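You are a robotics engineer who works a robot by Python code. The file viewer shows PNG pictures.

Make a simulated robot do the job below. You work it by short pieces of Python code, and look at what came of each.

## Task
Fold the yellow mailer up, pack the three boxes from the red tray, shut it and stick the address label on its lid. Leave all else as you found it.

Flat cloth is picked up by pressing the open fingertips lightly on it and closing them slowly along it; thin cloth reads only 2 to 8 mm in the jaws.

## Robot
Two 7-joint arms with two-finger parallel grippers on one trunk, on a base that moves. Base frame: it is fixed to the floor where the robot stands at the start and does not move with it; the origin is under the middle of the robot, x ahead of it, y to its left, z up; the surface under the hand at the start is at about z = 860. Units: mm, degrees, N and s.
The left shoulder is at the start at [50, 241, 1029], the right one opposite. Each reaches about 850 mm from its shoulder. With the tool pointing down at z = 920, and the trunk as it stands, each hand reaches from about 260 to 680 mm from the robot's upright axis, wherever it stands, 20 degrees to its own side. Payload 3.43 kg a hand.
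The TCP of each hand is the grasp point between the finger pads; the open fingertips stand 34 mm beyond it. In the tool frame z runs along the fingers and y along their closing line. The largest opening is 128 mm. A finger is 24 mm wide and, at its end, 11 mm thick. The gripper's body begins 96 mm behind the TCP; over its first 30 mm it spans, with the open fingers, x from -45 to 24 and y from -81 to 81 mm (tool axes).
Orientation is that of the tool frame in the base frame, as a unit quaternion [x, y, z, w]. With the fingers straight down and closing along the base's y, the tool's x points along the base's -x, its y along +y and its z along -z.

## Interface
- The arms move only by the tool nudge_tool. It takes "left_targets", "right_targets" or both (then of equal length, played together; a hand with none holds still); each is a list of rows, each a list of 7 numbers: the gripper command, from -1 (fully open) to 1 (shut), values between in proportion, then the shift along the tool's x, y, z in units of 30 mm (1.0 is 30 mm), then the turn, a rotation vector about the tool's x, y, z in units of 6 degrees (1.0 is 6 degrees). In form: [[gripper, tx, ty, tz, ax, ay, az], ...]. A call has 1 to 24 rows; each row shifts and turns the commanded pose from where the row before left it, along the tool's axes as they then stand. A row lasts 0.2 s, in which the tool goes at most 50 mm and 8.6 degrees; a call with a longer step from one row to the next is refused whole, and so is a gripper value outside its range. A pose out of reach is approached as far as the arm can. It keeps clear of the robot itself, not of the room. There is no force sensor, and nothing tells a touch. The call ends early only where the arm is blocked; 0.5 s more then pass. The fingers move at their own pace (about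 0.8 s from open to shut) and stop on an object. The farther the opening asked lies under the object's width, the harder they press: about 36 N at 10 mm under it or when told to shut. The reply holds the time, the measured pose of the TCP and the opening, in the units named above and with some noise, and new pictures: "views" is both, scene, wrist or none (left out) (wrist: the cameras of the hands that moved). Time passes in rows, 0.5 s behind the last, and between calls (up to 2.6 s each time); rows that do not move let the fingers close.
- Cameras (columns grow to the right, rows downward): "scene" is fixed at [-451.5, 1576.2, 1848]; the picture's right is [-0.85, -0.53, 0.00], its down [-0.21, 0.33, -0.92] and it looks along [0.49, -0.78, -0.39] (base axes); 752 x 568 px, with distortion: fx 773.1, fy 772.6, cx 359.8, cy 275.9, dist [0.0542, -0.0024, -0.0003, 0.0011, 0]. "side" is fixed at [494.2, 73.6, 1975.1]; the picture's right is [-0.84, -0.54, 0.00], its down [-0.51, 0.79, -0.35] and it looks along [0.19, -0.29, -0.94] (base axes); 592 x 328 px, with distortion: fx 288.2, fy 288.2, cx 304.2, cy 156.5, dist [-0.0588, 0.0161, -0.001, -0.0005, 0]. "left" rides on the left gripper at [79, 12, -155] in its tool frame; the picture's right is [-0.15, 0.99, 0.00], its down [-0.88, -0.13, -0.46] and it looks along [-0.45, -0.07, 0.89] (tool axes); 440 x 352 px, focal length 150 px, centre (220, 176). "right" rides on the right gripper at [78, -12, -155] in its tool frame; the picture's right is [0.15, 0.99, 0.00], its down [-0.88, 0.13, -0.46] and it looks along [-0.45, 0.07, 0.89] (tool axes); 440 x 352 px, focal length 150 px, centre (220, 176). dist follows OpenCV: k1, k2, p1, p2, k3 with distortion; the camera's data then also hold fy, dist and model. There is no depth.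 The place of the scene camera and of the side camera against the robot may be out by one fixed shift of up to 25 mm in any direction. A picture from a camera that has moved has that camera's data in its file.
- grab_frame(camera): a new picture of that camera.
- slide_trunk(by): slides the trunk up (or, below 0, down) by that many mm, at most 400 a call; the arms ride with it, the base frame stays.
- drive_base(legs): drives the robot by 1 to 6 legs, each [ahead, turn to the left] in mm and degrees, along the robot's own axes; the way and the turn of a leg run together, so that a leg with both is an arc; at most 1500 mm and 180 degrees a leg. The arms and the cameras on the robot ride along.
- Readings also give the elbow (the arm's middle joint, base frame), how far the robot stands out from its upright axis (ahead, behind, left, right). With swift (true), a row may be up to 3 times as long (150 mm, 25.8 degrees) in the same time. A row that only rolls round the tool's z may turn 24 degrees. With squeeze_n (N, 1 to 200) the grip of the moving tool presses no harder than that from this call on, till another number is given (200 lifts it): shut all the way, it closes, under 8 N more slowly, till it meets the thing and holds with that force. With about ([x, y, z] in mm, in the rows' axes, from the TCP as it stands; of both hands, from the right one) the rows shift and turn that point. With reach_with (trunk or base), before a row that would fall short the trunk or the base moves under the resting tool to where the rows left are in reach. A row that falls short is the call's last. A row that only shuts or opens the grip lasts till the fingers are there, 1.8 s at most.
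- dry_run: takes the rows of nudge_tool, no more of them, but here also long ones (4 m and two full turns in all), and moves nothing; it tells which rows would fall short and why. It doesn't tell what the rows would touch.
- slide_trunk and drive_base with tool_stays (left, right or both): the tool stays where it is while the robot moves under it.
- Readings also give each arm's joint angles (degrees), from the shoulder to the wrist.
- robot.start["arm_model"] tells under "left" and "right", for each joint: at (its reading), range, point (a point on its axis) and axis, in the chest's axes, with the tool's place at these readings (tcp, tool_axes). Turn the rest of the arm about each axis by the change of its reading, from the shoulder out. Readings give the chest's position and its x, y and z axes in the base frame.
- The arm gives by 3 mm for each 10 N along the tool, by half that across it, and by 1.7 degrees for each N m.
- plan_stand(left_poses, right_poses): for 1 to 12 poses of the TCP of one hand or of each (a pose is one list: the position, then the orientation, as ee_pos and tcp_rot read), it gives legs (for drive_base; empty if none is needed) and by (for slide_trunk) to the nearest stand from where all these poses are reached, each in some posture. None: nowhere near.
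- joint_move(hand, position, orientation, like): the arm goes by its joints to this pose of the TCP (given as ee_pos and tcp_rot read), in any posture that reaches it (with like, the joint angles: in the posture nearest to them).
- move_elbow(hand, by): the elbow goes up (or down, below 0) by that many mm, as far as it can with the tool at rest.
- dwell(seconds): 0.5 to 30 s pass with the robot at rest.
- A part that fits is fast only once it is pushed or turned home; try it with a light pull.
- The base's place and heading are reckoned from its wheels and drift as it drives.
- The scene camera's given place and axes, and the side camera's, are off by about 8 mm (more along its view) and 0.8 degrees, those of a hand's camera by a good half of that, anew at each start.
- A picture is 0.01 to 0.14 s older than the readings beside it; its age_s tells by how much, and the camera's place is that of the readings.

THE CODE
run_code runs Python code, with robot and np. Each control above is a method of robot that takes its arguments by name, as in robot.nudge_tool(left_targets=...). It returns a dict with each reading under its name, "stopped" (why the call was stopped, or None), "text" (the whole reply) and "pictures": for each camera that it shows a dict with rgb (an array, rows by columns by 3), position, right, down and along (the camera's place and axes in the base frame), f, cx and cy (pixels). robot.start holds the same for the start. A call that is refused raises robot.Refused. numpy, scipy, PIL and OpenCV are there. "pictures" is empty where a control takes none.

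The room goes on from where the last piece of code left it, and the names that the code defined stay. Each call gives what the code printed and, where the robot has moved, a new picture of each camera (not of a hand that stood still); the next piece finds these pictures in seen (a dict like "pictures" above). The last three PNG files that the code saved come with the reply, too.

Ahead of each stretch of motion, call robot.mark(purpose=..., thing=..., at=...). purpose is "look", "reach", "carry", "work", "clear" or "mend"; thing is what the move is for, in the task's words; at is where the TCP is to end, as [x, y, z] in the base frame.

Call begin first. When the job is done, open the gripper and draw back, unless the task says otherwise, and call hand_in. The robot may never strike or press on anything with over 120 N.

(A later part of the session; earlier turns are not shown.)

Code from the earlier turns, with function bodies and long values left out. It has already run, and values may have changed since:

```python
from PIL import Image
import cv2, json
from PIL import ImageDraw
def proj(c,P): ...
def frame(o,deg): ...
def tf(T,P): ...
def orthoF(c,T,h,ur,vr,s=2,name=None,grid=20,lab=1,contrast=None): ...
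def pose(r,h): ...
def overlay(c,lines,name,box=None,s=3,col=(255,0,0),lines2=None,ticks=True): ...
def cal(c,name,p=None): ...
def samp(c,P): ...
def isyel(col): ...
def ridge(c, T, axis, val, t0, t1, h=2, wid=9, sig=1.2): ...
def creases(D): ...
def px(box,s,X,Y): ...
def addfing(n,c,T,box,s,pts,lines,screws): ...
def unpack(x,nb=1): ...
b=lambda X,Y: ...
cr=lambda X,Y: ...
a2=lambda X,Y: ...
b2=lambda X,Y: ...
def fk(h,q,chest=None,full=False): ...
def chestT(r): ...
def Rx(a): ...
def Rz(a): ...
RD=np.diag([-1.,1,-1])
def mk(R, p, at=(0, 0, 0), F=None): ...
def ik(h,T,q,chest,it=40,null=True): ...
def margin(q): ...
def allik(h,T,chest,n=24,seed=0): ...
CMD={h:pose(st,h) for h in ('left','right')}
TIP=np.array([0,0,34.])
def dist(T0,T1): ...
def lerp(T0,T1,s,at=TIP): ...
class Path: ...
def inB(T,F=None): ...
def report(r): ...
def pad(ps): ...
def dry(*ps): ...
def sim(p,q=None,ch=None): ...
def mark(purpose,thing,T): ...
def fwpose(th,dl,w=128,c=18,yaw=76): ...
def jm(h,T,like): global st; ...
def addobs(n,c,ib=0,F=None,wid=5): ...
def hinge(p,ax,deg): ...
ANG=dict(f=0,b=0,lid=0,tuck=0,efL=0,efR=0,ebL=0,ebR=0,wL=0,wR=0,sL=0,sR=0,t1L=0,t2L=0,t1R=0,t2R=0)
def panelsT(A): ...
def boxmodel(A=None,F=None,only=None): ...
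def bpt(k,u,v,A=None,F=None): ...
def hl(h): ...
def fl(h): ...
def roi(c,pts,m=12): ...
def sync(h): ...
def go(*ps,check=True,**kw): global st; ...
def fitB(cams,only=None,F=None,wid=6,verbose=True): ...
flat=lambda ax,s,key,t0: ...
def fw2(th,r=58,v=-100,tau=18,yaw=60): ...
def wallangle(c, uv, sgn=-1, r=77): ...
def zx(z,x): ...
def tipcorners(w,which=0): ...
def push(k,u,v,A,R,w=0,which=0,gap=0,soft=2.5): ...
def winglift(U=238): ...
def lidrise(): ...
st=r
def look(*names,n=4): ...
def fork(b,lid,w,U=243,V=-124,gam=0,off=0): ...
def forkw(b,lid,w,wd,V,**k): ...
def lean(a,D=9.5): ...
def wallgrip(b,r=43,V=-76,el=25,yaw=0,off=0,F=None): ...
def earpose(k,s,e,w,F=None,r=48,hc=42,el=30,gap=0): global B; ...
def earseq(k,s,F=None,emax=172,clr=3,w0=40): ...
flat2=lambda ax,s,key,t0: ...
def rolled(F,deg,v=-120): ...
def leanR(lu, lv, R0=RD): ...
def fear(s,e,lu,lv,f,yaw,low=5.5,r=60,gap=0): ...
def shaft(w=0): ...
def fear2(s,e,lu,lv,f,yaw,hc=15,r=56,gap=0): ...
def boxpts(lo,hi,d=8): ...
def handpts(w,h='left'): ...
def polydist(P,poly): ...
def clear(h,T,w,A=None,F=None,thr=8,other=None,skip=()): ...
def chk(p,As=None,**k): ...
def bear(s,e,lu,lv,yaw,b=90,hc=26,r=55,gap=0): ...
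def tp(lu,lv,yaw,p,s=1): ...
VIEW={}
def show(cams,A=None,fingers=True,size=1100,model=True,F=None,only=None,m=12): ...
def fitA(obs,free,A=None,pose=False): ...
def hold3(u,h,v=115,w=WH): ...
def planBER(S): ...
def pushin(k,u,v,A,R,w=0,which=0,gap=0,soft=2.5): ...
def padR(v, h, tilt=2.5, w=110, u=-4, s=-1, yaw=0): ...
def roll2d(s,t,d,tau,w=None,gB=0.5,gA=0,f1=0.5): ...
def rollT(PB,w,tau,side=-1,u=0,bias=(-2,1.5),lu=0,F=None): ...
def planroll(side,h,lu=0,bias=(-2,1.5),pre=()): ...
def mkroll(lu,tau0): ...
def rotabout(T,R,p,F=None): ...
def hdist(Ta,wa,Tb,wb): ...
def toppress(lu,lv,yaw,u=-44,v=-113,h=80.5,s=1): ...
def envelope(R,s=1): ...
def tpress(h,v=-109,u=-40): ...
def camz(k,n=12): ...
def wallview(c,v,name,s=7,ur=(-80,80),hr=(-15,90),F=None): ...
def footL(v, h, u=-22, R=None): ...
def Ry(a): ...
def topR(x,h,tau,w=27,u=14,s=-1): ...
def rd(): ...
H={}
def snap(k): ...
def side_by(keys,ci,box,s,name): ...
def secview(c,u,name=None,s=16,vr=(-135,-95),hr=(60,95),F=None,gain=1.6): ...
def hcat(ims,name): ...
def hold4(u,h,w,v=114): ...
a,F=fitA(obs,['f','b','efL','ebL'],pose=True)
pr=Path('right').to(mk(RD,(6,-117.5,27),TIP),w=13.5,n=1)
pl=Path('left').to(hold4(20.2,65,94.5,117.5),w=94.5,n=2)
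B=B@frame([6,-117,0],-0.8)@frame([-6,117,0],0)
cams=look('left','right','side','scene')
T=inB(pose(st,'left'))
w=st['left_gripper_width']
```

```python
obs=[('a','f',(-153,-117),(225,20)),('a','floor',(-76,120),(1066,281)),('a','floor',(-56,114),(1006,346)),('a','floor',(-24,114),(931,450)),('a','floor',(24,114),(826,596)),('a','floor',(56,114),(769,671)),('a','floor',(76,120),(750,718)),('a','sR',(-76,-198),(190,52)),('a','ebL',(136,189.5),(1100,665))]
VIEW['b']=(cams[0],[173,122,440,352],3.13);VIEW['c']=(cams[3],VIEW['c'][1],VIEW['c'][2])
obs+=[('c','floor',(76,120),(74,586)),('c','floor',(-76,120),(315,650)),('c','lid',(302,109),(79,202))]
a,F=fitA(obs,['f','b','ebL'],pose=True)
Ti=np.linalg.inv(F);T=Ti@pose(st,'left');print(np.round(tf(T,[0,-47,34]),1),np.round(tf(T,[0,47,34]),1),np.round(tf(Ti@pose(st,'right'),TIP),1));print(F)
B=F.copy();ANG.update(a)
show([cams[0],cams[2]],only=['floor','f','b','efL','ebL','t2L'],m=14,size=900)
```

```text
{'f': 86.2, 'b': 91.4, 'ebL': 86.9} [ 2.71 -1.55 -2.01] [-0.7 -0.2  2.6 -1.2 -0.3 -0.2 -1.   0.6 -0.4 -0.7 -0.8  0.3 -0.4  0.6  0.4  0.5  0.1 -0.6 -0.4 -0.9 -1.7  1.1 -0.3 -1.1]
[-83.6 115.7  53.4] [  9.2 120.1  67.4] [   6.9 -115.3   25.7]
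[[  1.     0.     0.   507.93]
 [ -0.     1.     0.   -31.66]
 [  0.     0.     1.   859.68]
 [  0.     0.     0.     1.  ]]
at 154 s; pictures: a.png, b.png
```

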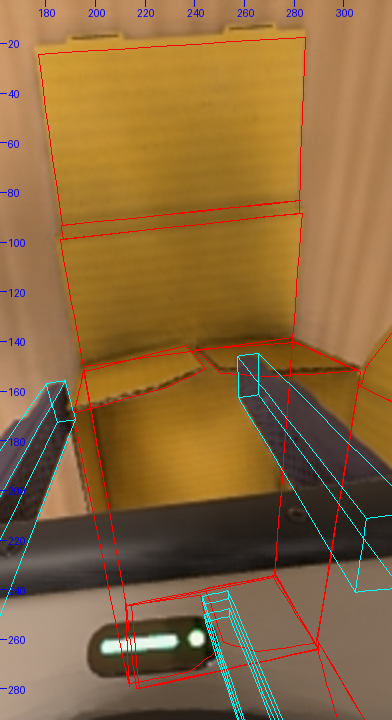

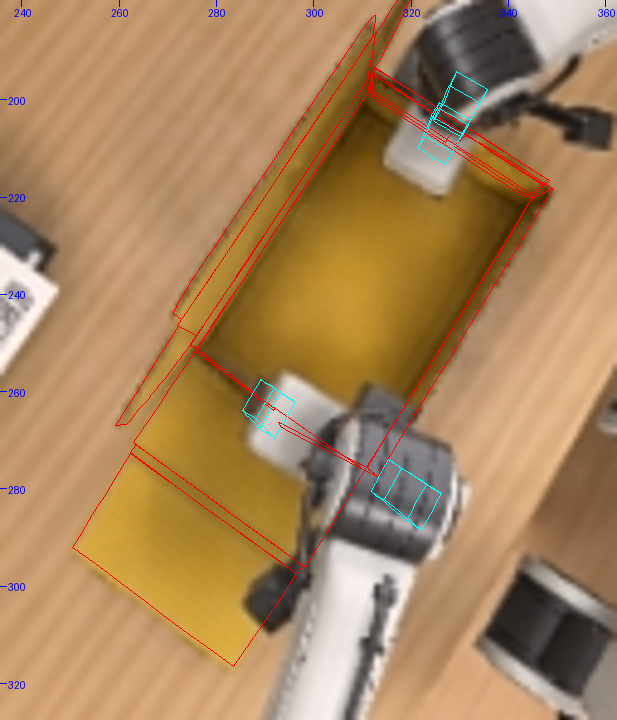

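```python
B=B@frame([0,1,0],0)
pr=Path('right').to(mk(RD,(7,-117.2,26),TIP),w=0,n=1)
pl=Path('left').wait(3).to(hold4(17,79,103,117),w=103,n=1).to(hold4(33,80,119.5,117),w=119.5,n=2).to(hold4(33,64.5,119.5,117),n=3)
mark('work','stand the long walls of the yellow mailer upright',pl.P[-1][0])
r=go(pl,pr)
pr=Path('right').wait(1,14)
pl=Path('left').wait(1).to(hold4(33,64.5,112,117),w=112,n=3)
r=go(pl,pr)
cams=look('left','right','side','scene')
ANG.update(f=89,b=91)
show([cams[0],cams[1]],only=['floor','f','b','efL','ebL'],m=14,size=1000)
T=inB(pose(st,'left'));w=st['left_gripper_width'];print(np.round(tf(T,[0,-w/2,34]),1),np.round(tf(T,[0,w/2,34]),1))
```

```text
9 rows: every row is in reach
t 156.3 stopped None chest [27.7, -0.4, 1035.6] [33.8, 1.8, 0.1]
left tipB [-24.7 116.6  65. ] err(B) [ 0.8 -0.4  8.7] rot [-1.2 -0.1 -0.1] w 119.1 q [110, 27, -86, 100, 101, -97, -17]
right tipB [   6.1 -115.6   25.5] err(B) [-1.   1.7 -0.5] rot [ 0.2 -0.1  0.2] w 8.2 q [102, 32, -86, 89, -80, 101, -121]
4 rows: every row is in reach
t 158.6 stopped None chest [27.7, -0.5, 1035.4] [33.8, 1.8, 0.1]
left tipB [-21.8 115.5  64.5] err(B) [-0.3 -1.5  7.6] rot [-1.6  0.  -0. ] w 112.7 q [110, 27, -87, 99, 101, -96, -17]
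right tipB [   5.  -115.7   24.2] err(B) [-2.1  1.7 -1.8] rot [ 0.2 -0.1  0.2] w 14.5 q [102, 32, -86, 90, -80, 101, -120]
[-77.4 115.5  55.1] [ 33.7 115.6  73.9]
at 159 s; pictures: scene, left, side, a.png, b.png
```

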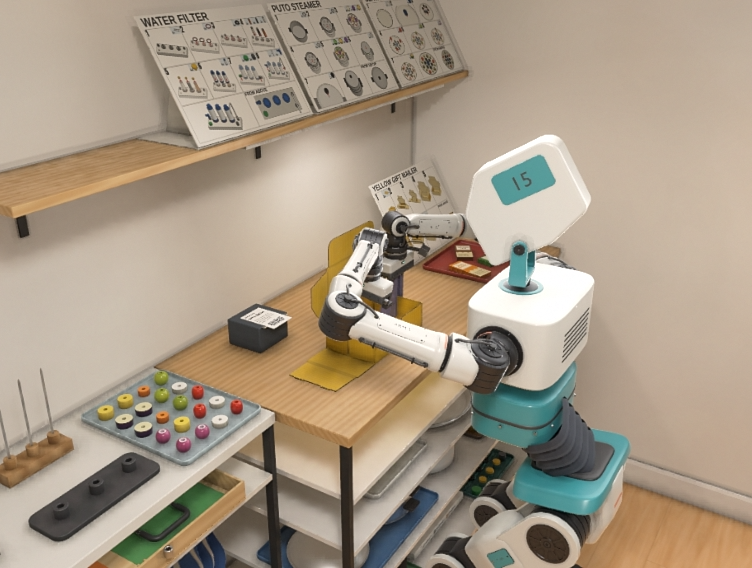

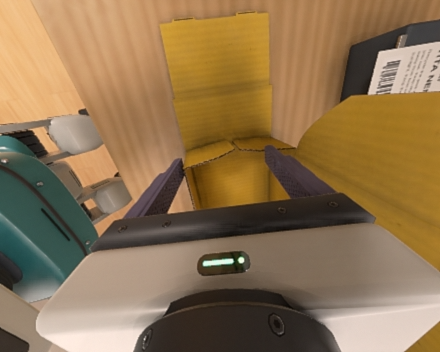

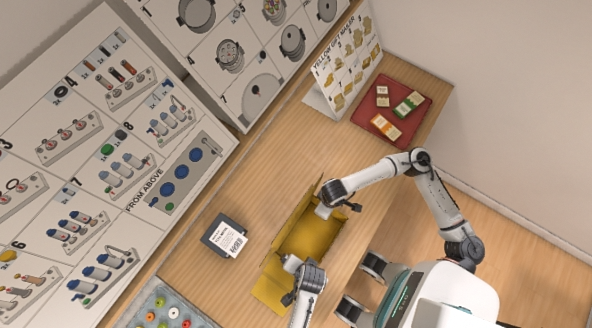

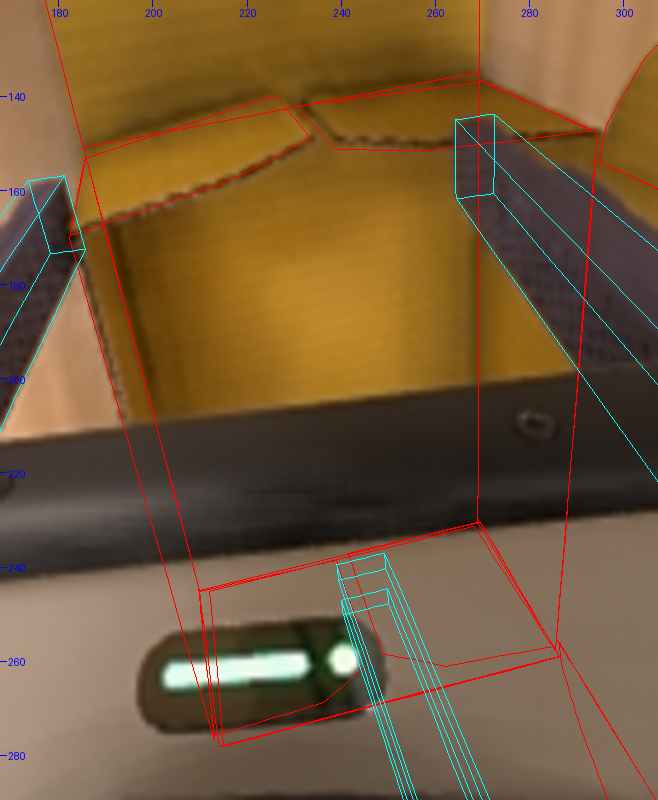

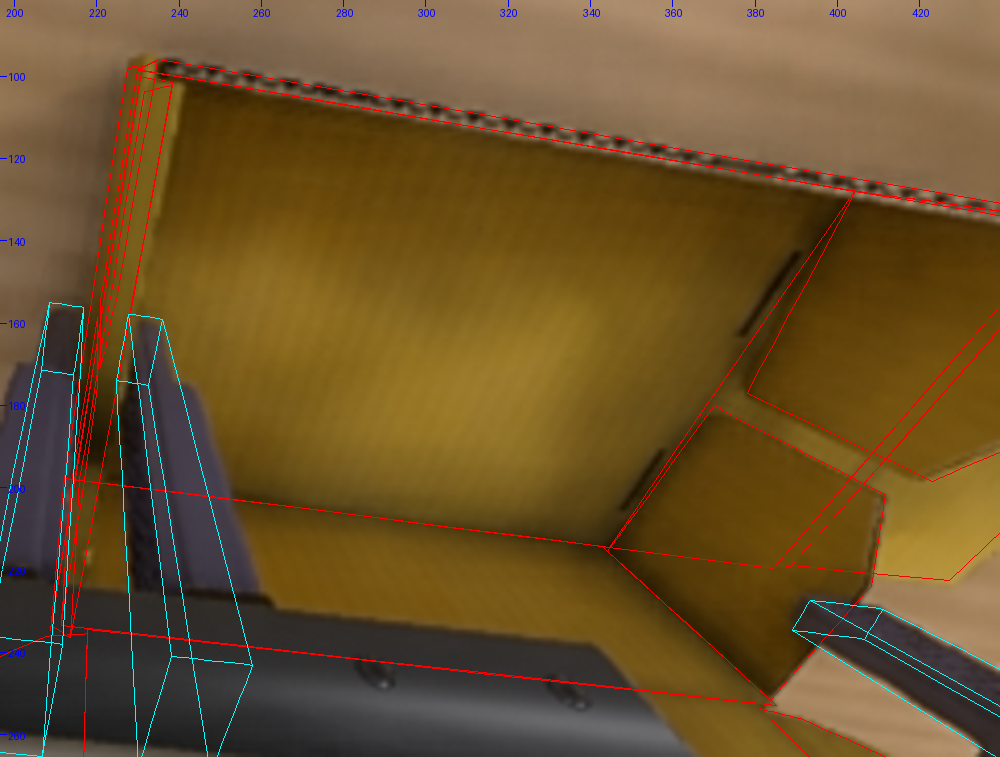

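```python
def tiltpin(th,v,h,u=6,s=-1): return mk(Rx(s*th)@RD,(u,v,h+34),(0,0,0))
def rr():
    T=inB(pose(st,'right'));print('TCP',np.round(T[:3,3],1),'tilt',round(float(np.degrees(np.arctan2(-T[1,2],-T[2,2]))),2),'w',st['right_gripper_width'])
pr=Path('right').to(tiltpin(1.5,-117.2,27),w=11,n=1).wait(1,0).to(tiltpin(5.3,-118.5,23),n=3)
mark('work','press the right inner wall of the yellow mailer out against the ears and down',tiltpin(5.3,-118.5,6))
r=go(pr);rr();snap('t1')
r=go(Path('right').to(tiltpin(5.3,-118.5,5),n=6));rr();snap('t2')
side_by(['t1','t2'],1,(195,80,265,200),7,'a.png')
```

```text
5 rows: every row is in reach
t 160.1 stopped None chest [27.5, -0.6, 1035.5] [33.8, 1.8, 0.1]
left tipB [-21.9 116.   64.5] err(B) [-0.3 -1.1  7.6] rot [-1.5  0.1 -0.1] w 112.7 q [110, 27, -87, 99, 101, -97, -17]
right tipB [   6.1 -116.8   26.6] err(B) [0.2 2.7 3.6] rot [-3.6  0.2  0.5] w 8.9 q [103, 31, -86, 89, -80, 102, -120]
TCP [   6.2 -115.8   60.6] tilt 1.72 w 8.9
6 rows: every row is in reach
t 161.4 stopped None chest [25.1, -0.3, 1036.4] [33.8, 1.7, 0.1]
left tipB [-21.9 115.5  64.4] err(B) [-0.5 -1.5  7.5] rot [-1.7  0.  -0. ] w 112.8 q [110, 27, -87, 99, 100, -96, -17]
right tipB [   5.6 -117.7   24.6] err(B) [-0.4  1.8 19.6] rot [-3.7  0.   0.4] w 9.0 q [102, 31, -86, 89, -80, 102, -120]
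TCP [   5.6 -116.7   58.6] tilt 1.6 w 9.0
at 161 s; pictures: scene, right, side, a.png
```

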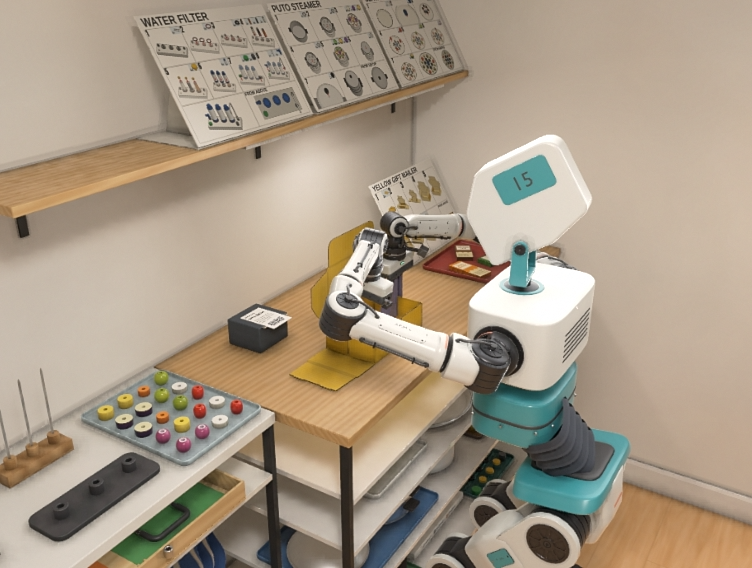

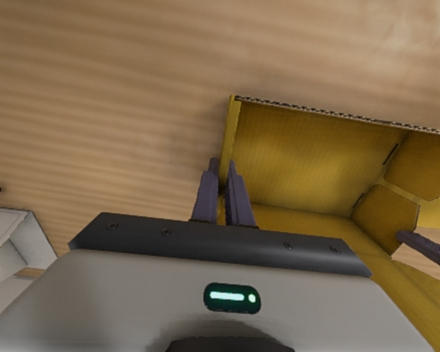

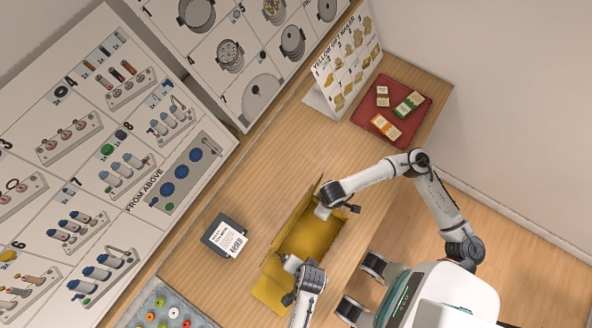

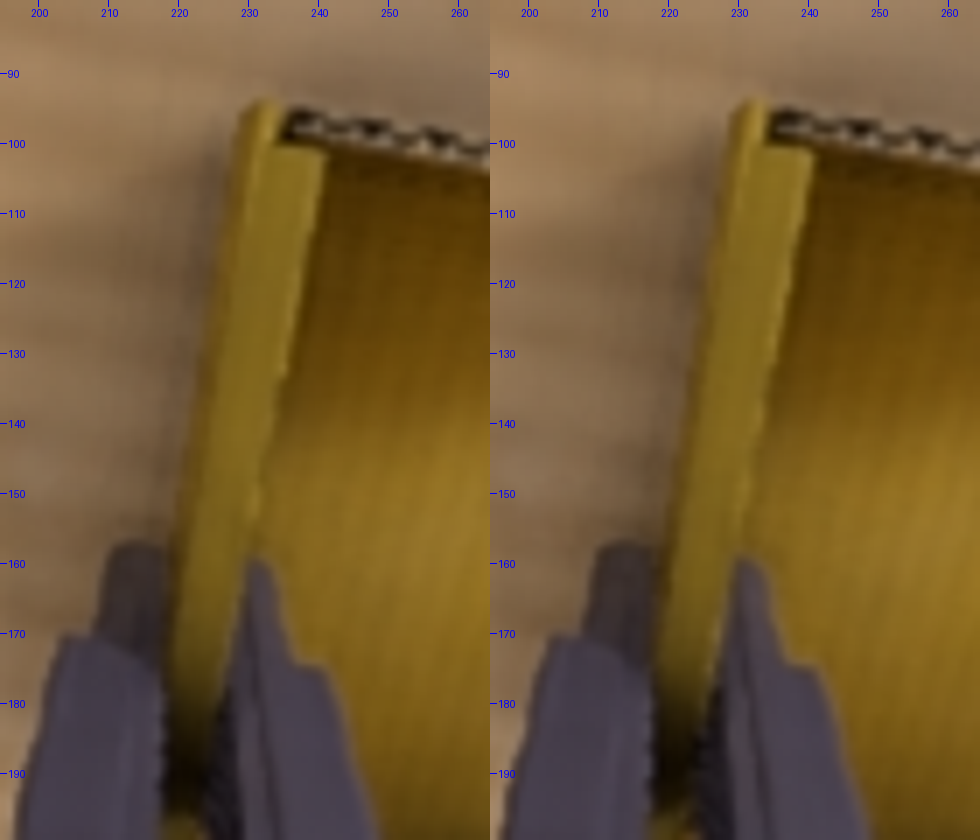

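```python
from scipy.ndimage import map_coordinates
def prof(c,P):
    uv=proj(c,tf(B,P));return np.stack([map_coordinates(c['rgb'][...,k].astype(float),[uv[...,1],uv[...,0]],order=3) for k in range(3)],-1)
hs=np.arange(70,92,1.0)
for k in ('t1','t2'):
    c=H[k][0][3]
    P=np.array([[[u,-116,h] for u in np.arange(-62,-30,1.)] for h in hs]);print(k,np.round(prof(c,P).mean(1)[:,2]).astype(int).tolist())
vs=np.arange(-124,-106,0.5)
for k in ('t1','t2'):
    c=H[k][0][1]
    P=np.array([[[u,v,80.5] for u in np.arange(-66,-45,1.)] for v in vs]);print(k,np.round(prof(c,P).mean(1)[:,1]).astype(int).tolist())
side_by(['t1','t2'],3,(385,285,435,325),13,'a.png')
```

```text
t1 [26, 26, 26, 27, 28, 28, 27, 26, 26, 32, 43, 58, 75, 90, 100, 105, 106, 107, 107, 108, 109, 109]
t2 [26, 27, 28, 29, 28, 27, 27, 30, 39, 53, 70, 86, 97, 103, 106, 106, 107, 107, 108, 108, 109, 109]
t1 [80, 79, 79, 79, 78, 76, 77, 79, 80, 83, 89, 95, 98, 98, 98, 99, 100, 101, 102, 102, 101, 101, 101, 104, 107, 105, 90, 70, 58, 56, 58, 61, 63, 63, 63, 62]
t2 [80, 80, 80, 78, 78, 80, 83, 89, 95, 98, 99, 99, 100, 102, 103, 103, 103, 102, 102, 102, 105, 109, 105, 89, 69, 59, 57, 60, 62, 64, 65, 65, 65, 64, 64, 65]
at 161 s; pictures: a.png
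```

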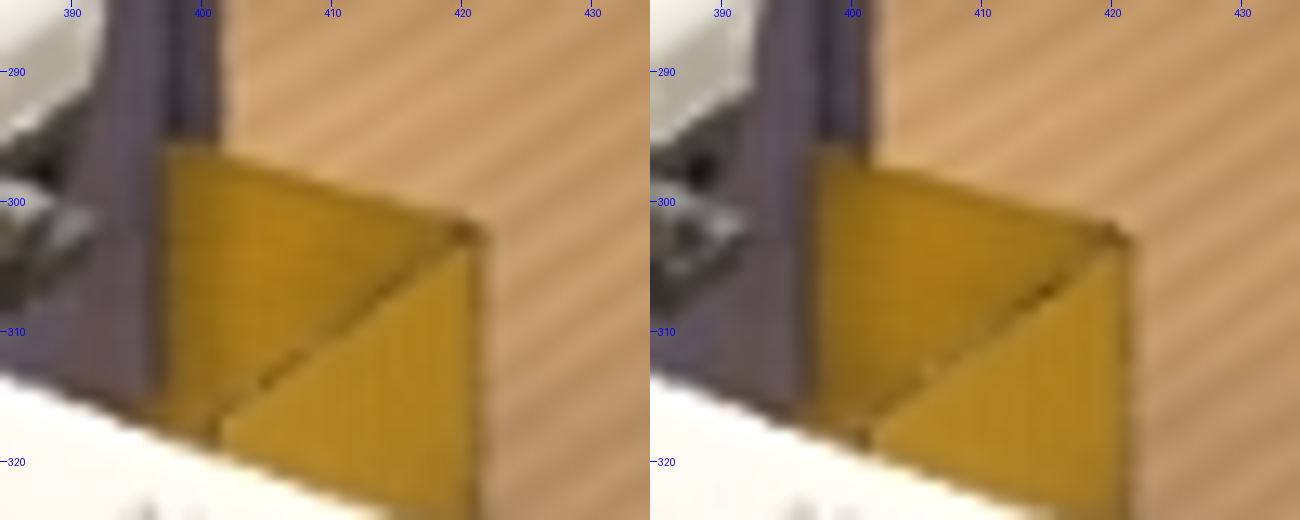

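```python
cl=look('left',n=32)[0]
orthoF(cl,B,2.4,(-85,85),(105,295),5,'a.png',grid=10,contrast=((170,130,40),2.5))
vs=np.arange(186,216,0.75)
P=np.array([[[u,v,2.4] for u in np.arange(-60,60,1.)] for v in vs]);g=prof(cl,P).mean(1)[:,:2].mean(1);print([(float(v),round(x,1)) for v,x in zip(vs,g)])
vs=np.arange(272,292,0.75)
for us in ((-15,15),(30,50),(-50,-30)):
    P=np.array([[[u,v,2.4] for u in np.arange(*us,1.)] for v in vs]);print(us,np.round(prof(cl,P).mean(1)[:,2]).astype(int).tolist(),np.round(prof(cl,P).mean(1)[:,0]).astype(int).tolist())
print(vs, np.round(tf(np.linalg.inv(B),cl['position'])))
```

```text
[(186.0, np.float64(129.5)), (186.75, np.float64(128.7)), (187.5, np.float64(127.9)), (188.25, np.float64(127.8)), (189.0, np.float64(128.4)), (189.75, np.float64(129.5)), (190.5, np.float64(130.7)), (191.25, np.float64(131.7)), (192.0, np.float64(132.3)), (192.75, np.float64(131.8)), (193.5, np.float64(130.0)), (194.25, np.float64(127.5)), (195.0, np.float64(124.9)), (195.75, np.float64(122.8)), (196.5, np.float64(121.3)), (197.25, np.float64(120.2)), (198.0, np.float64(119.0)), (198.75, np.float64(118.5)), (199.5, np.float64(119.4)), (200.25, np.float64(121.2)), (201.0, np.float64(122.6)), (201.75, np.float64(123.2)), (202.5, np.float64(123.0)), (203.25, np.float64(122.5)), (204.0, np.float64(122.0)), (204.75, np.float64(121.0)), (205.5, np.float64(119.9)), (206.25, np.float64(120.0)), (207.0, np.float64(121.9)), (207.75, np.float64(124.7)), (208.5, np.float64(127.8)), (209.25, np.float64(131.1)), (210.0, np.float64(134.2)), (210.75, np.float64(136.6)), (211.5, np.float64(137.7)), (212.25, np.float64(137.6)), (213.0, np.float64(136.8)), (213.75, np.float64(136.1)), (214.5, np.float64(136.1)), (215.25, np.float64(136.8))]
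(-15, 15) [48, 49, 48, 48, 47, 48, 48, 49, 50, 51, 53, 57, 62, 60, 57, 64, 73, 78, 79, 80, 81, 82, 83, 85, 86, 86, 87] [190, 190, 190, 189, 188, 187, 188, 189, 191, 192, 193, 194, 190, 173, 153, 149, 153, 158, 161, 163, 166, 169, 171, 174, 177, 178, 179]
(30, 50) [50, 49, 49, 48, 48, 48, 48, 48, 49, 50, 51, 51, 54, 63, 57, 36, 50, 70, 68, 71, 76, 78, 79, 79, 80, 80, 81] [192, 192, 191, 190, 190, 190, 190, 191, 192, 194, 195, 194, 195, 196, 177, 141, 145, 160, 153, 151, 155, 159, 160, 162, 163, 165, 166]
(-50, -30) [50, 50, 50, 50, 49, 48, 48, 49, 49, 50, 51, 51, 52, 54, 65, 60, 33, 56, 77, 75, 79, 84, 86, 87, 88, 90, 90] [197, 198, 198, 197, 196, 195, 195, 196, 197, 199, 200, 200, 200, 199, 201, 181, 138, 152, 168, 161, 162, 167, 170, 173, 176, 179, 181]
[272.   272.75 273.5  274.25 275.   275.75 276.5  277.25 278.   278.75 279.5  280.25 281.   281.75 282.5  283.25 284.   284.75 285.5  286.25 287.   287.75
 288.5  289.25 290.   290.75 291.5 ] [-49. 189. 257.]
at 161 s; pictures: a.png
```

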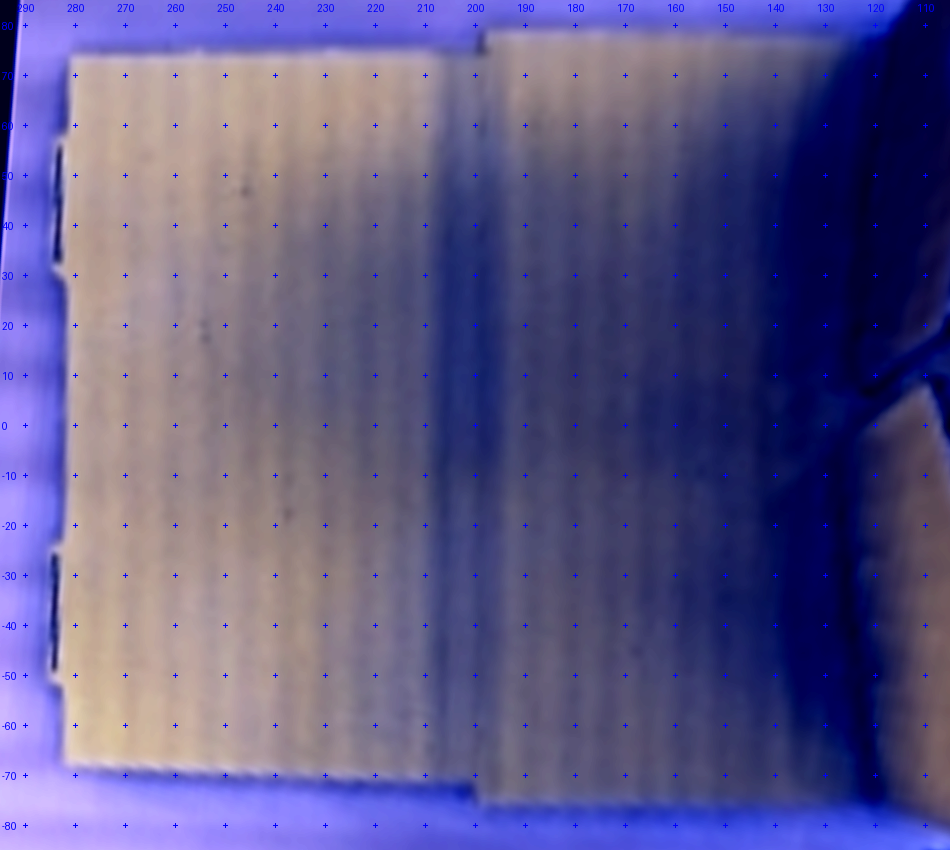

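```python
def stripw(k):
    c=H[k][0][1];vs=np.arange(-124,-104,0.5)
    P=np.array([[[u,v,80.5] for u in np.arange(-66,-45,1.)] for v in vs]);print(k,np.round(prof(c,P).mean(1)[:,1]).astype(int).tolist())
r=go(Path('right').to(tiltpin(3.6,-118.3,4),n=3),squeeze_n=18);rr();snap('t3');stripw('t2');stripw('t3')
side_by(['t2','t3'],1,(195,80,265,200),7,'a.png')
```

```text
3 rows: every row is in reach
t 162.4 stopped None chest [26.6, -1.2, 1036.9] [33.8, 1.8, 0.1]
left tipB [-22.1 115.5  64.5] err(B) [-0.6 -1.5  7.6] rot [-1.7 -0.1 -0. ] w 112.7 q [110, 27, -87, 99, 101, -96, -17]
right tipB [   6.1 -117.1   15.2] err(B) [-0.3  2.2 11.2] rot [-1.9 -0.6  0.3] w 9.7 q [101, 31, -87, 90, -81, 100, -120]
TCP [   5.7 -116.1   49.2] tilt 1.72 w 9.7
t2 [80, 80, 80, 78, 78, 80, 83, 89, 95, 98, 99, 99, 100, 102, 103, 103, 103, 102, 102, 102, 105, 109, 105, 89, 69, 59, 57, 60, 62, 64, 65, 65, 65, 64, 64, 65, 66, 68, 69, 70]
t3 [78, 77, 77, 77, 75, 74, 77, 78, 82, 88, 94, 95, 95, 96, 97, 98, 99, 100, 99, 99, 99, 100, 104, 107, 99, 79, 63, 59, 61, 63, 65, 65, 65, 64, 64, 64, 65, 66, 68, 69]
at 162 s; pictures: scene, right, side, a.png
```

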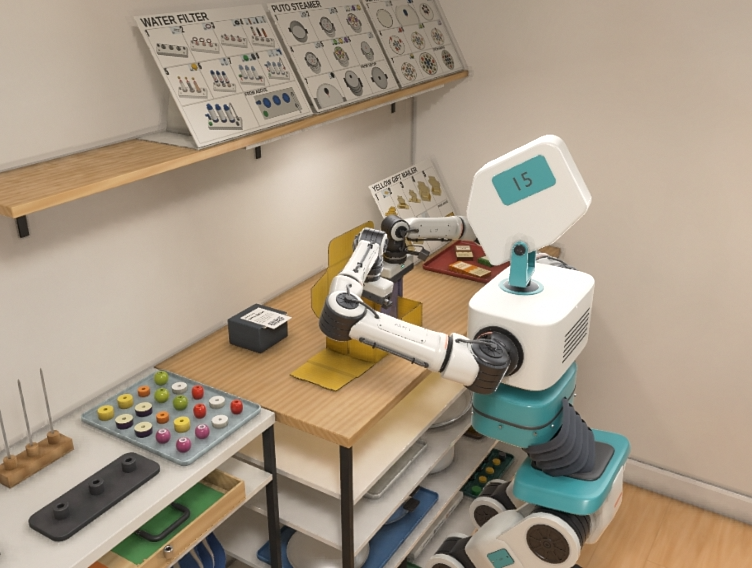

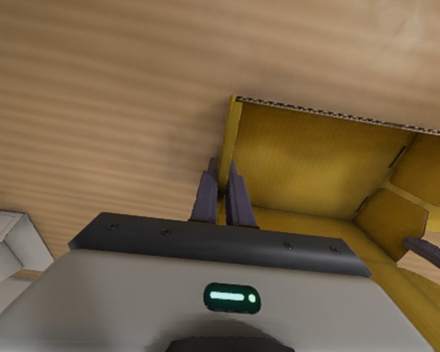

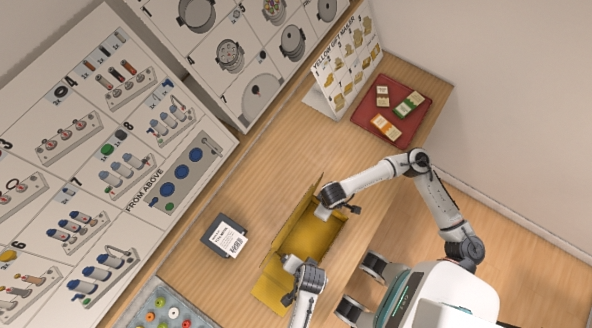

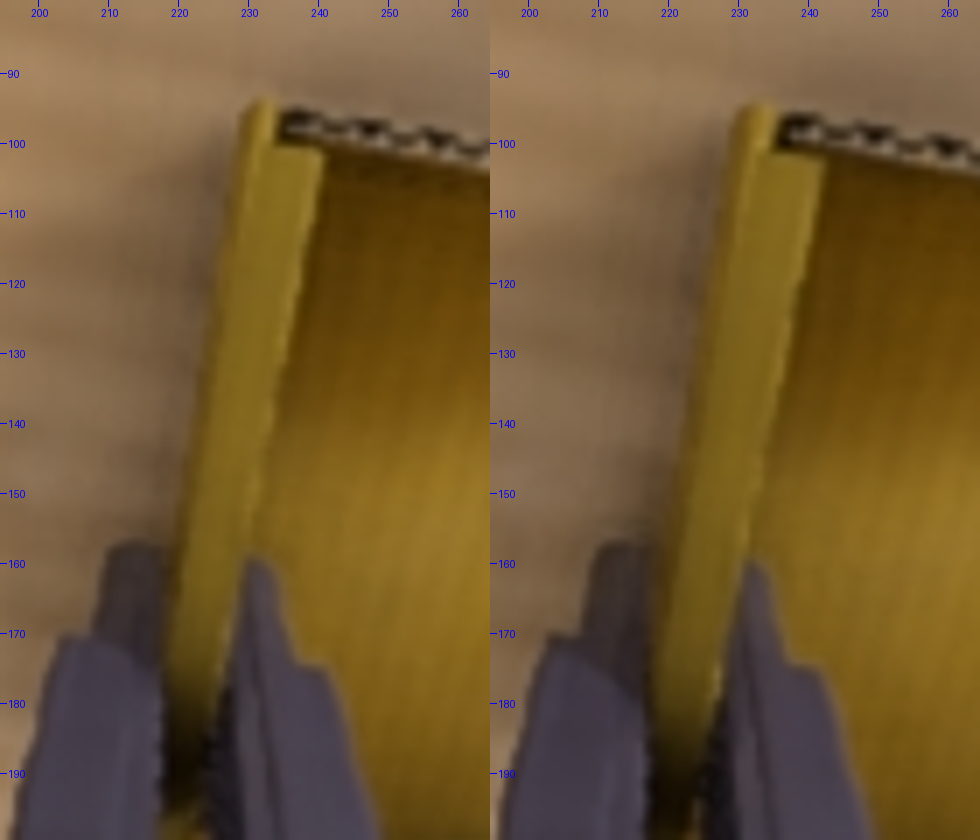

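```python
def sil(k):
    c=H[k][0][3]
    P=np.array([[[u,-116,h] for u in np.arange(-62,-30,1.)] for h in hs]);g=prof(c,P).mean(1)[:,2];print(k,round(float(np.interp(67,g[6:16],hs[6:16])),2))
pa=Path('right').to(tiltpin(1.5,-117.5,15),n=1).to(mk(RD,(6,-114.5,16),TIP),w=28,n=2)
mark('work','check that the right wall of the yellow mailer holds',pa.P[-1][0])
r=go(pa);rr();snap('t4')
for k in ('t1','t2','t3','t4'): sil(k)
stripw('t4')
overlay(H['t4'][0][1],[],'a.png',(170,80,300,220),6);side_by(['t3','t4'],2,(300,185,360,235),10,'b.png')
```

```text
3 rows: every row is in reach
t 163.6 stopped None chest [27.1, -0.7, 1036.1] [33.8, 1.8, 0.1]
left tipB [-22.  115.7  64.6] err(B) [-0.4 -1.3  7.7] rot [-1.4  0.  -0. ] w 112.4 q [110, 27, -86, 99, 101, -97, -17]
right tipB [   4.5 -113.3   14.8] err(B) [-1.4  1.4 -1.2] rot [0.2 0.2 0.1] w 28.1 q [101, 32, -86, 90, -80, 100, -120]
TCP [   4.6 -113.1   48.8] tilt 0.23 w 28.1
t1 81.51
t2 79.84
t3 80.0
t4 80.92
t4 [74, 74, 73, 71, 71, 73, 77, 84, 88, 88, 89, 90, 92, 93, 94, 94, 93, 93, 94, 99, 105, 105, 101, 100, 101, 101, 99, 96, 91, 84, 77, 69, 57, 49, 46, 46, 49, 52, 57, 59]
at 164 s; pictures: scene, right, side, a.png, b.png
```

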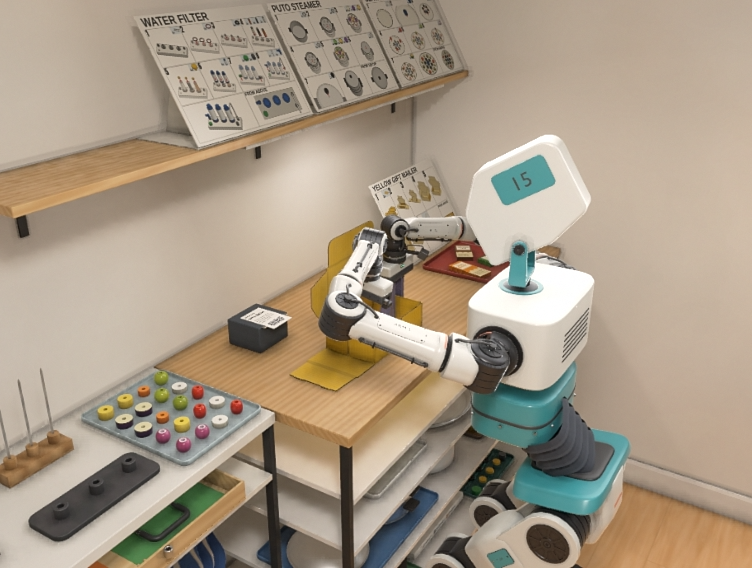

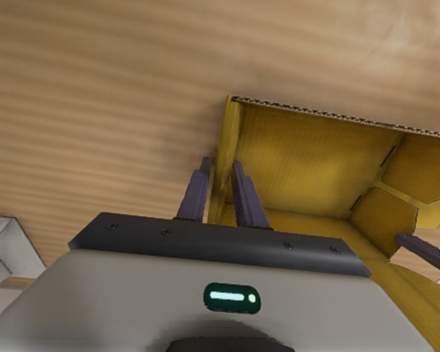

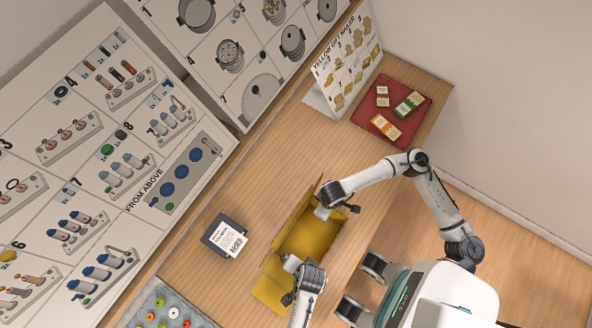

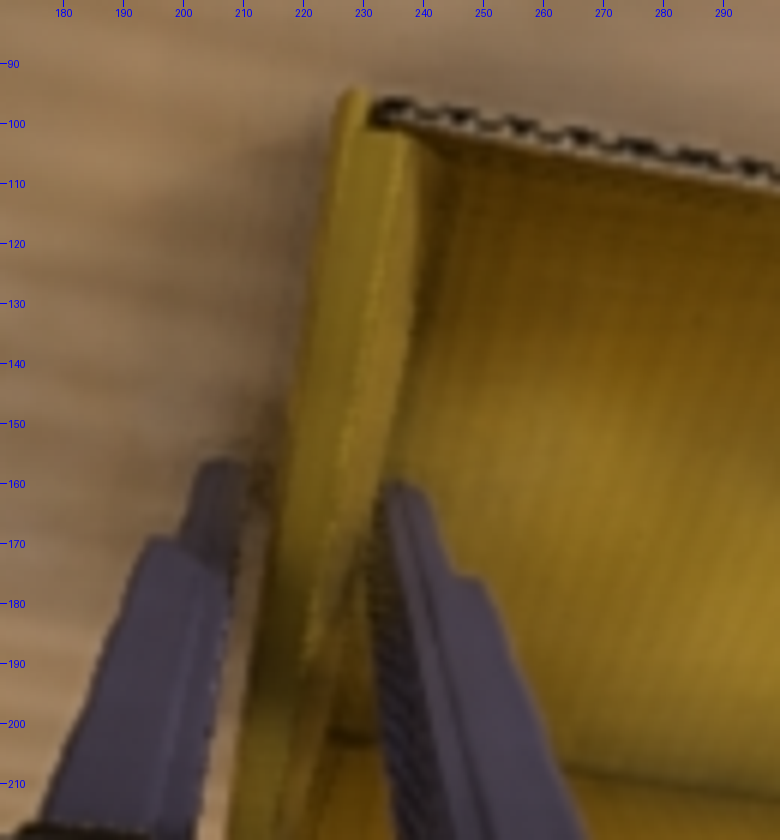

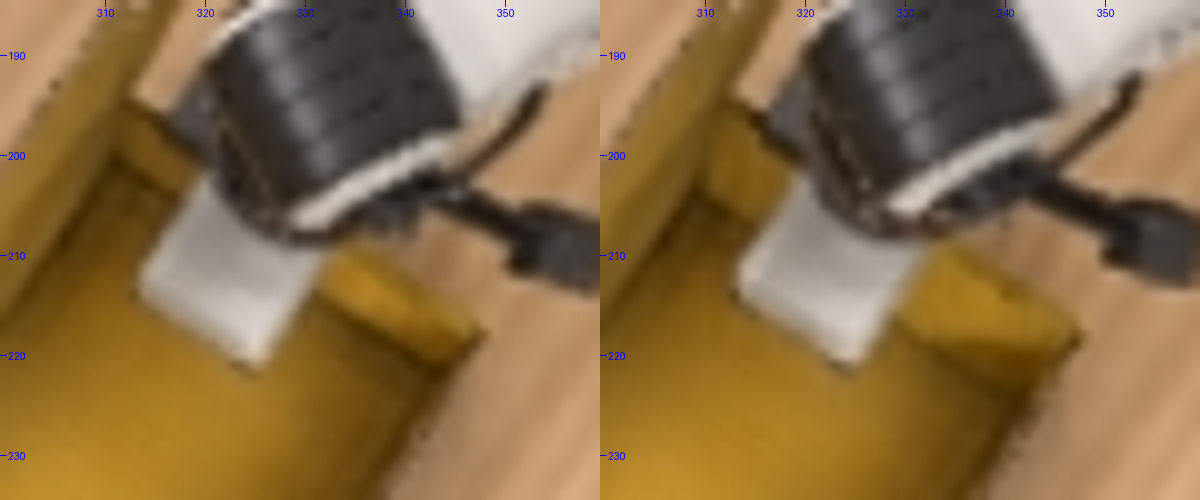

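```python
ANG.update(f=90,b=91,t1R=56,t2R=124)
Tp1=tiltpin(2.8,-118,39,u=20)
far=Tp1.copy();far[2,3]+=999;q0=np.array(st['left_joint angles']);ch=chestT(st);res=[]
for lu in (-40,-30,-20,-10,0):
  for lv in (40,48,55,62):
    for yaw in (-100,-90,-80,-70,-60,-45):
        R=leanR(lu,lv,Rz(yaw)@RD);E_=envelope(R);i=np.argmin(E_[:,1]);j=max(i-8,0)
        slope=np.degrees(np.arctan2(E_[j,1]-E_[i,1],E_[i,0]-E_[j,0]))
        T=mk(R,(-40-E_[i,2],-110-E_[i,0],78-E_[i,1]),TIP);q,e=ik('left',T,q0,ch,30)
        if e<1 and margin(q)>6 and slope<32:
            d=hdist(T,0,Tp1,9)
            if d>12: res.append((round(slope),round(d),lu,lv,yaw,round(margin(q)),np.round(tf(inB(T),[79,12,-155])).tolist(),clear('left',T,0,skip=('sR','t1R','t2R','efR'),other=(far,9),thr=14)))
for x in sorted(res): print(x)
```

```text
(4, 39, -30, 48, -60, 29, [-129.0, 57.0, 144.0], [])
(7, 26, -20, 48, -70, 35, [-99.0, 67.0, 150.0], [])
(8, 20, -20, 40, -60, 39, [-116.0, 49.0, 172.0], [])
(9, 37, -40, 48, -45, 25, [-163.0, 38.0, 134.0], [])
(11, 18, -30, 40, -45, 33, [-152.0, 33.0, 163.0], [])
(12, 42, -40, 62, -60, 23, [-127.0, 70.0, 101.0], ['tip-f 14'])
(15, 40, -30, 55, -60, 28, [-121.0, 68.0, 125.0], [])
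(19, 26, -20, 48, -60, 35, [-110.0, 63.0, 151.0], [])
(19, 37, -40, 55, -45, 23, [-153.0, 51.0, 120.0], [])
(20, 21, -20, 40, -45, 40, [-131.0, 40.0, 175.0], [])
(21, 35, -30, 48, -45, 30, [-144.0, 48.0, 146.0], [])
(22, 44, -30, 62, -70, 27, [-101.0, 80.0, 104.0], ['tip-f 14', 'cam-f 10'])
(26, 21, -40, 40, -100, 29, [-103.0, 49.0, 185.0], [])
(28, 29, -20, 55, -60, 33, [-104.0, 72.0, 131.0], [])
(28, 33, -20, 55, -70, 33, [-93.0, 77.0, 129.0], [])
(28, 40, -30, 62, -60, 27, [-112.0, 76.0, 105.0], [])
(29, 14, -10, 48, -80, 41, [-69.0, 73.0, 154.0], [])
(29, 35, -30, 55, -45, 29, [-135.0, 59.0, 129.0], [])
(30, 23, -30, 40, -100, 34, [-77.0, 55.0, 188.0], [])
(31, 23, -20, 48, -45, 36, [-125.0, 55.0, 155.0], [])
(32, 36, -40, 62, -45, 23, [-142.0, 61.0, 104.0], [])
at 164 s; pictures: none, as the robot has not moved
```

```python
Rt=leanR(-24,49,Rz(-66)@RD);E_=envelope(Rt);i=np.argmin(E_[:,1]);EI=E_[i].copy();print(np.round(E_[max(i-14,0):i+3],1).tolist())
def tpress(h,v=-109,u=-36): return mk(Rt,(u-EI[2],v-EI[0],h-EI[1]),TIP)
pr=Path('right').to(tiltpin(1,-117.3,41,u=20),w=12,n=3).wait(1,0).to(tiltpin(2.8,-118,38,u=20),n=2)
mark('work','press the right inner wall of the yellow mailer out against the ears',pr.P[-1][0])
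Tup=CMD['left'].copy();Tup[2,3]+=48
pl=Path('left').via([Tup,mk(leanR(-16,24,Rz(-78)@RD),(-30,15,122),TIP),tpress(108,-98),tpress(89)],w=0,v=32,a=7.5)
n=len(pl.P)
for k in range(n): pl.P[k]=(pl.P[k][0],float(np.clip(112*(1-k/(n-3)),0,112)))
chk(pl,thr=12,other=(pr.P[-1][0],9));sim(pl)
r=go(pr,squeeze_n=15);rr()
mark('reach','top of the right inner wall of the yellow mailer',pl.P[-1][0])
r=go(pl);rr();snap('y0')
show([H['y0'][0][0],H['y0'][0][1]],only=['sR','t2R','efR'],m=20,size=900)
```

```text
[[-3.0, -1.9, -10.9], [-2.0, -3.1, -10.9], [-1.0, -4.6, -11.9], [0.0, -5.8, -11.8], [1.0, -7.3, -12.9], [2.0, -8.5, -12.8], [3.0, -9.0, -11.6], [4.0, -9.1, -8.8], [5.0, -9.2, -6.5], [6.0, -9.3, -4.2], [7.0, -9.4, -1.9], [8.0, -9.5, 0.4], [9.0, -9.6, 2.7], [10.0, -9.7, 5.0], [11.0, -9.7, 6.8]]
0 [-23, 116, 86] 112 ['tip-f 2', 'tip-efL 3']
1 [-24, 96, 105] 96 []
2 [-26, 71, 112] 80 []
3 [-28, 46, 116] 64 []
4 [-30, 20, 119] 48 []
5 [-33, -8, 120] 32 []
6 [-35, -37, 120] 16 []
7 [-39, -67, 119] 0 []
8 [-42, -98, 115] 0 []
9 [-43, -120, 99] 0 ['tip-sR 11', 'tip-t1R 7', 'tip-t2R 7']
[(17, 0), (20, 0), (26, 0), (31, 0), (37, 0), (40, 0), (37, 0), (36, 0), (34, 0), (33, 0)] [101.  23. -85. 111.  83. -48.  30.]
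6 rows: every row is in reach
t 166.0 stopped None chest [27.0, -0.7, 1036.1] [33.8, 1.8, 0.1]
left tipB [-21.7 115.5  64.5] err(B) [-0.2 -1.5  7.6] rot [-1.6  0.  -0. ] w 112.4 q [110, 27, -87, 99, 101, -97, -17]
right tipB [  17.5 -117.5   37.1] err(B) [-2.4  1.3 -0.9] rot [-1.4  0.2 -0.2] w 8.3 q [103, 29, -86, 84, -80, 103, -123]
TCP [  17.6 -116.7   71.1] tilt 1.38 w 8.3
10 rows: every row is in reach
t 168.5 stopped None chest [28.4, -0.5, 1034.4] [33.8, 1.8, 0.1]
left tipB [ -42.  -120.5   98.2] err(B) [ 1.  -0.6 -0.4] rot [0.1 0.3 0.1] w 0.1 q [98, 22, -81, 110, 82, -51, 28]
right tipB [  20.3 -117.    37.8] err(B) [ 0.5  2.  -0.2] rot [-1.2  0.3 -0.3] w 8.6 q [104, 29, -87, 84, -79, 103, -124]
TCP [  20.5 -116.    71.8] tilt 1.61 w 8.6
at 169 s; pictures: scene, right, left, side, a.png, b.png
```

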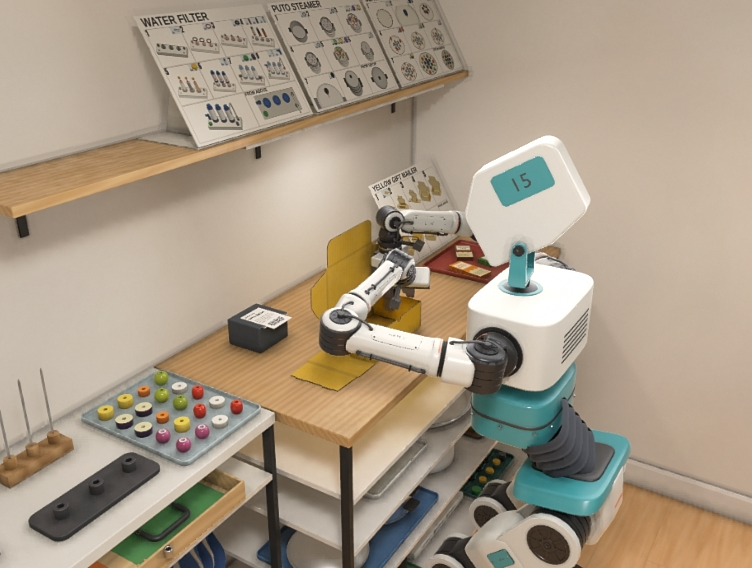

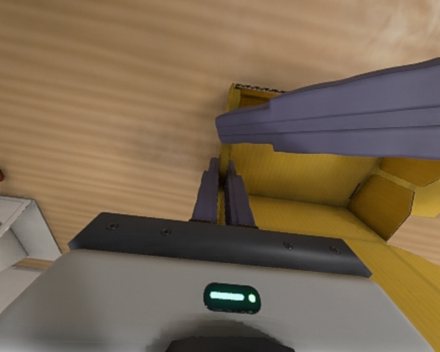

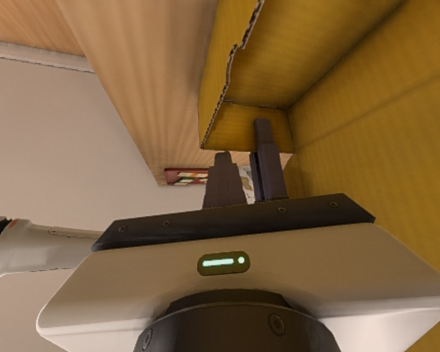

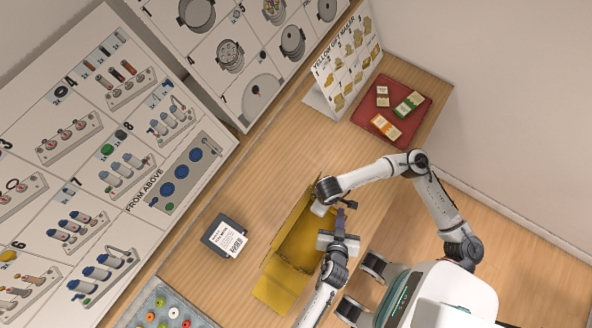

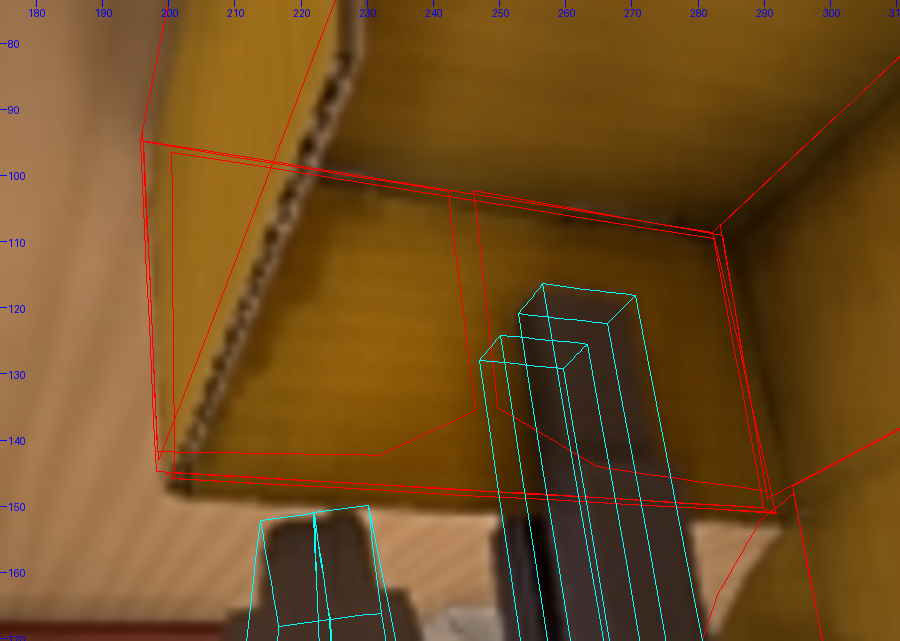

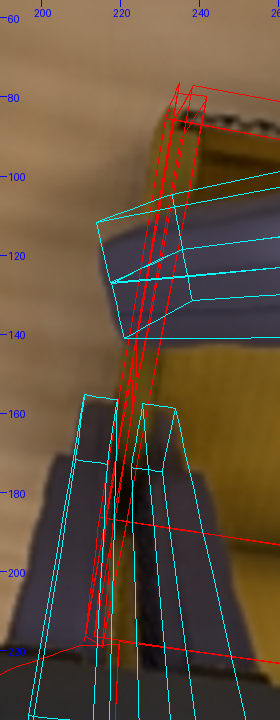

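```python
cl=look('left',n=32)[0]
def wv(c,s=7,ur=(-80,80),hr=(-15,95),gain=2.2,v=-112.5):
    U,Hh=np.meshgrid(np.arange(ur[1],ur[0],-1/s),np.arange(hr[1],hr[0],-1/s))
    uv=np.nan_to_num(proj(c,tf(B,np.stack([U,np.full_like(U,v),Hh],-1)))).astype(np.float32)
    im=cv2.remap(c['rgb'].astype(np.float32),uv[...,0],uv[...,1],cv2.INTER_LANCZOS4);im=np.clip(im*gain,0,255).astype(np.uint8)
    I=Image.fromarray(im);d=ImageDraw.Draw(I)
    for h in range(hr[0]//5*5+5,hr[1],5): d.text((2,(hr[1]-h)*s-5),str(h),fill=(0,0,255));d.line([20,(hr[1]-h)*s,28,(hr[1]-h)*s],fill=(0,0,255))
    for u in range(-70,80,10): d.text(((ur[1]-u)*s-6,2),str(u),fill=(0,0,255))
    return I
wv(cl).save('a.png');overlay(cl,[],'b.png',(195,85,300,160),11)
```

```text
at 169 s; pictures: a.png, b.png
```

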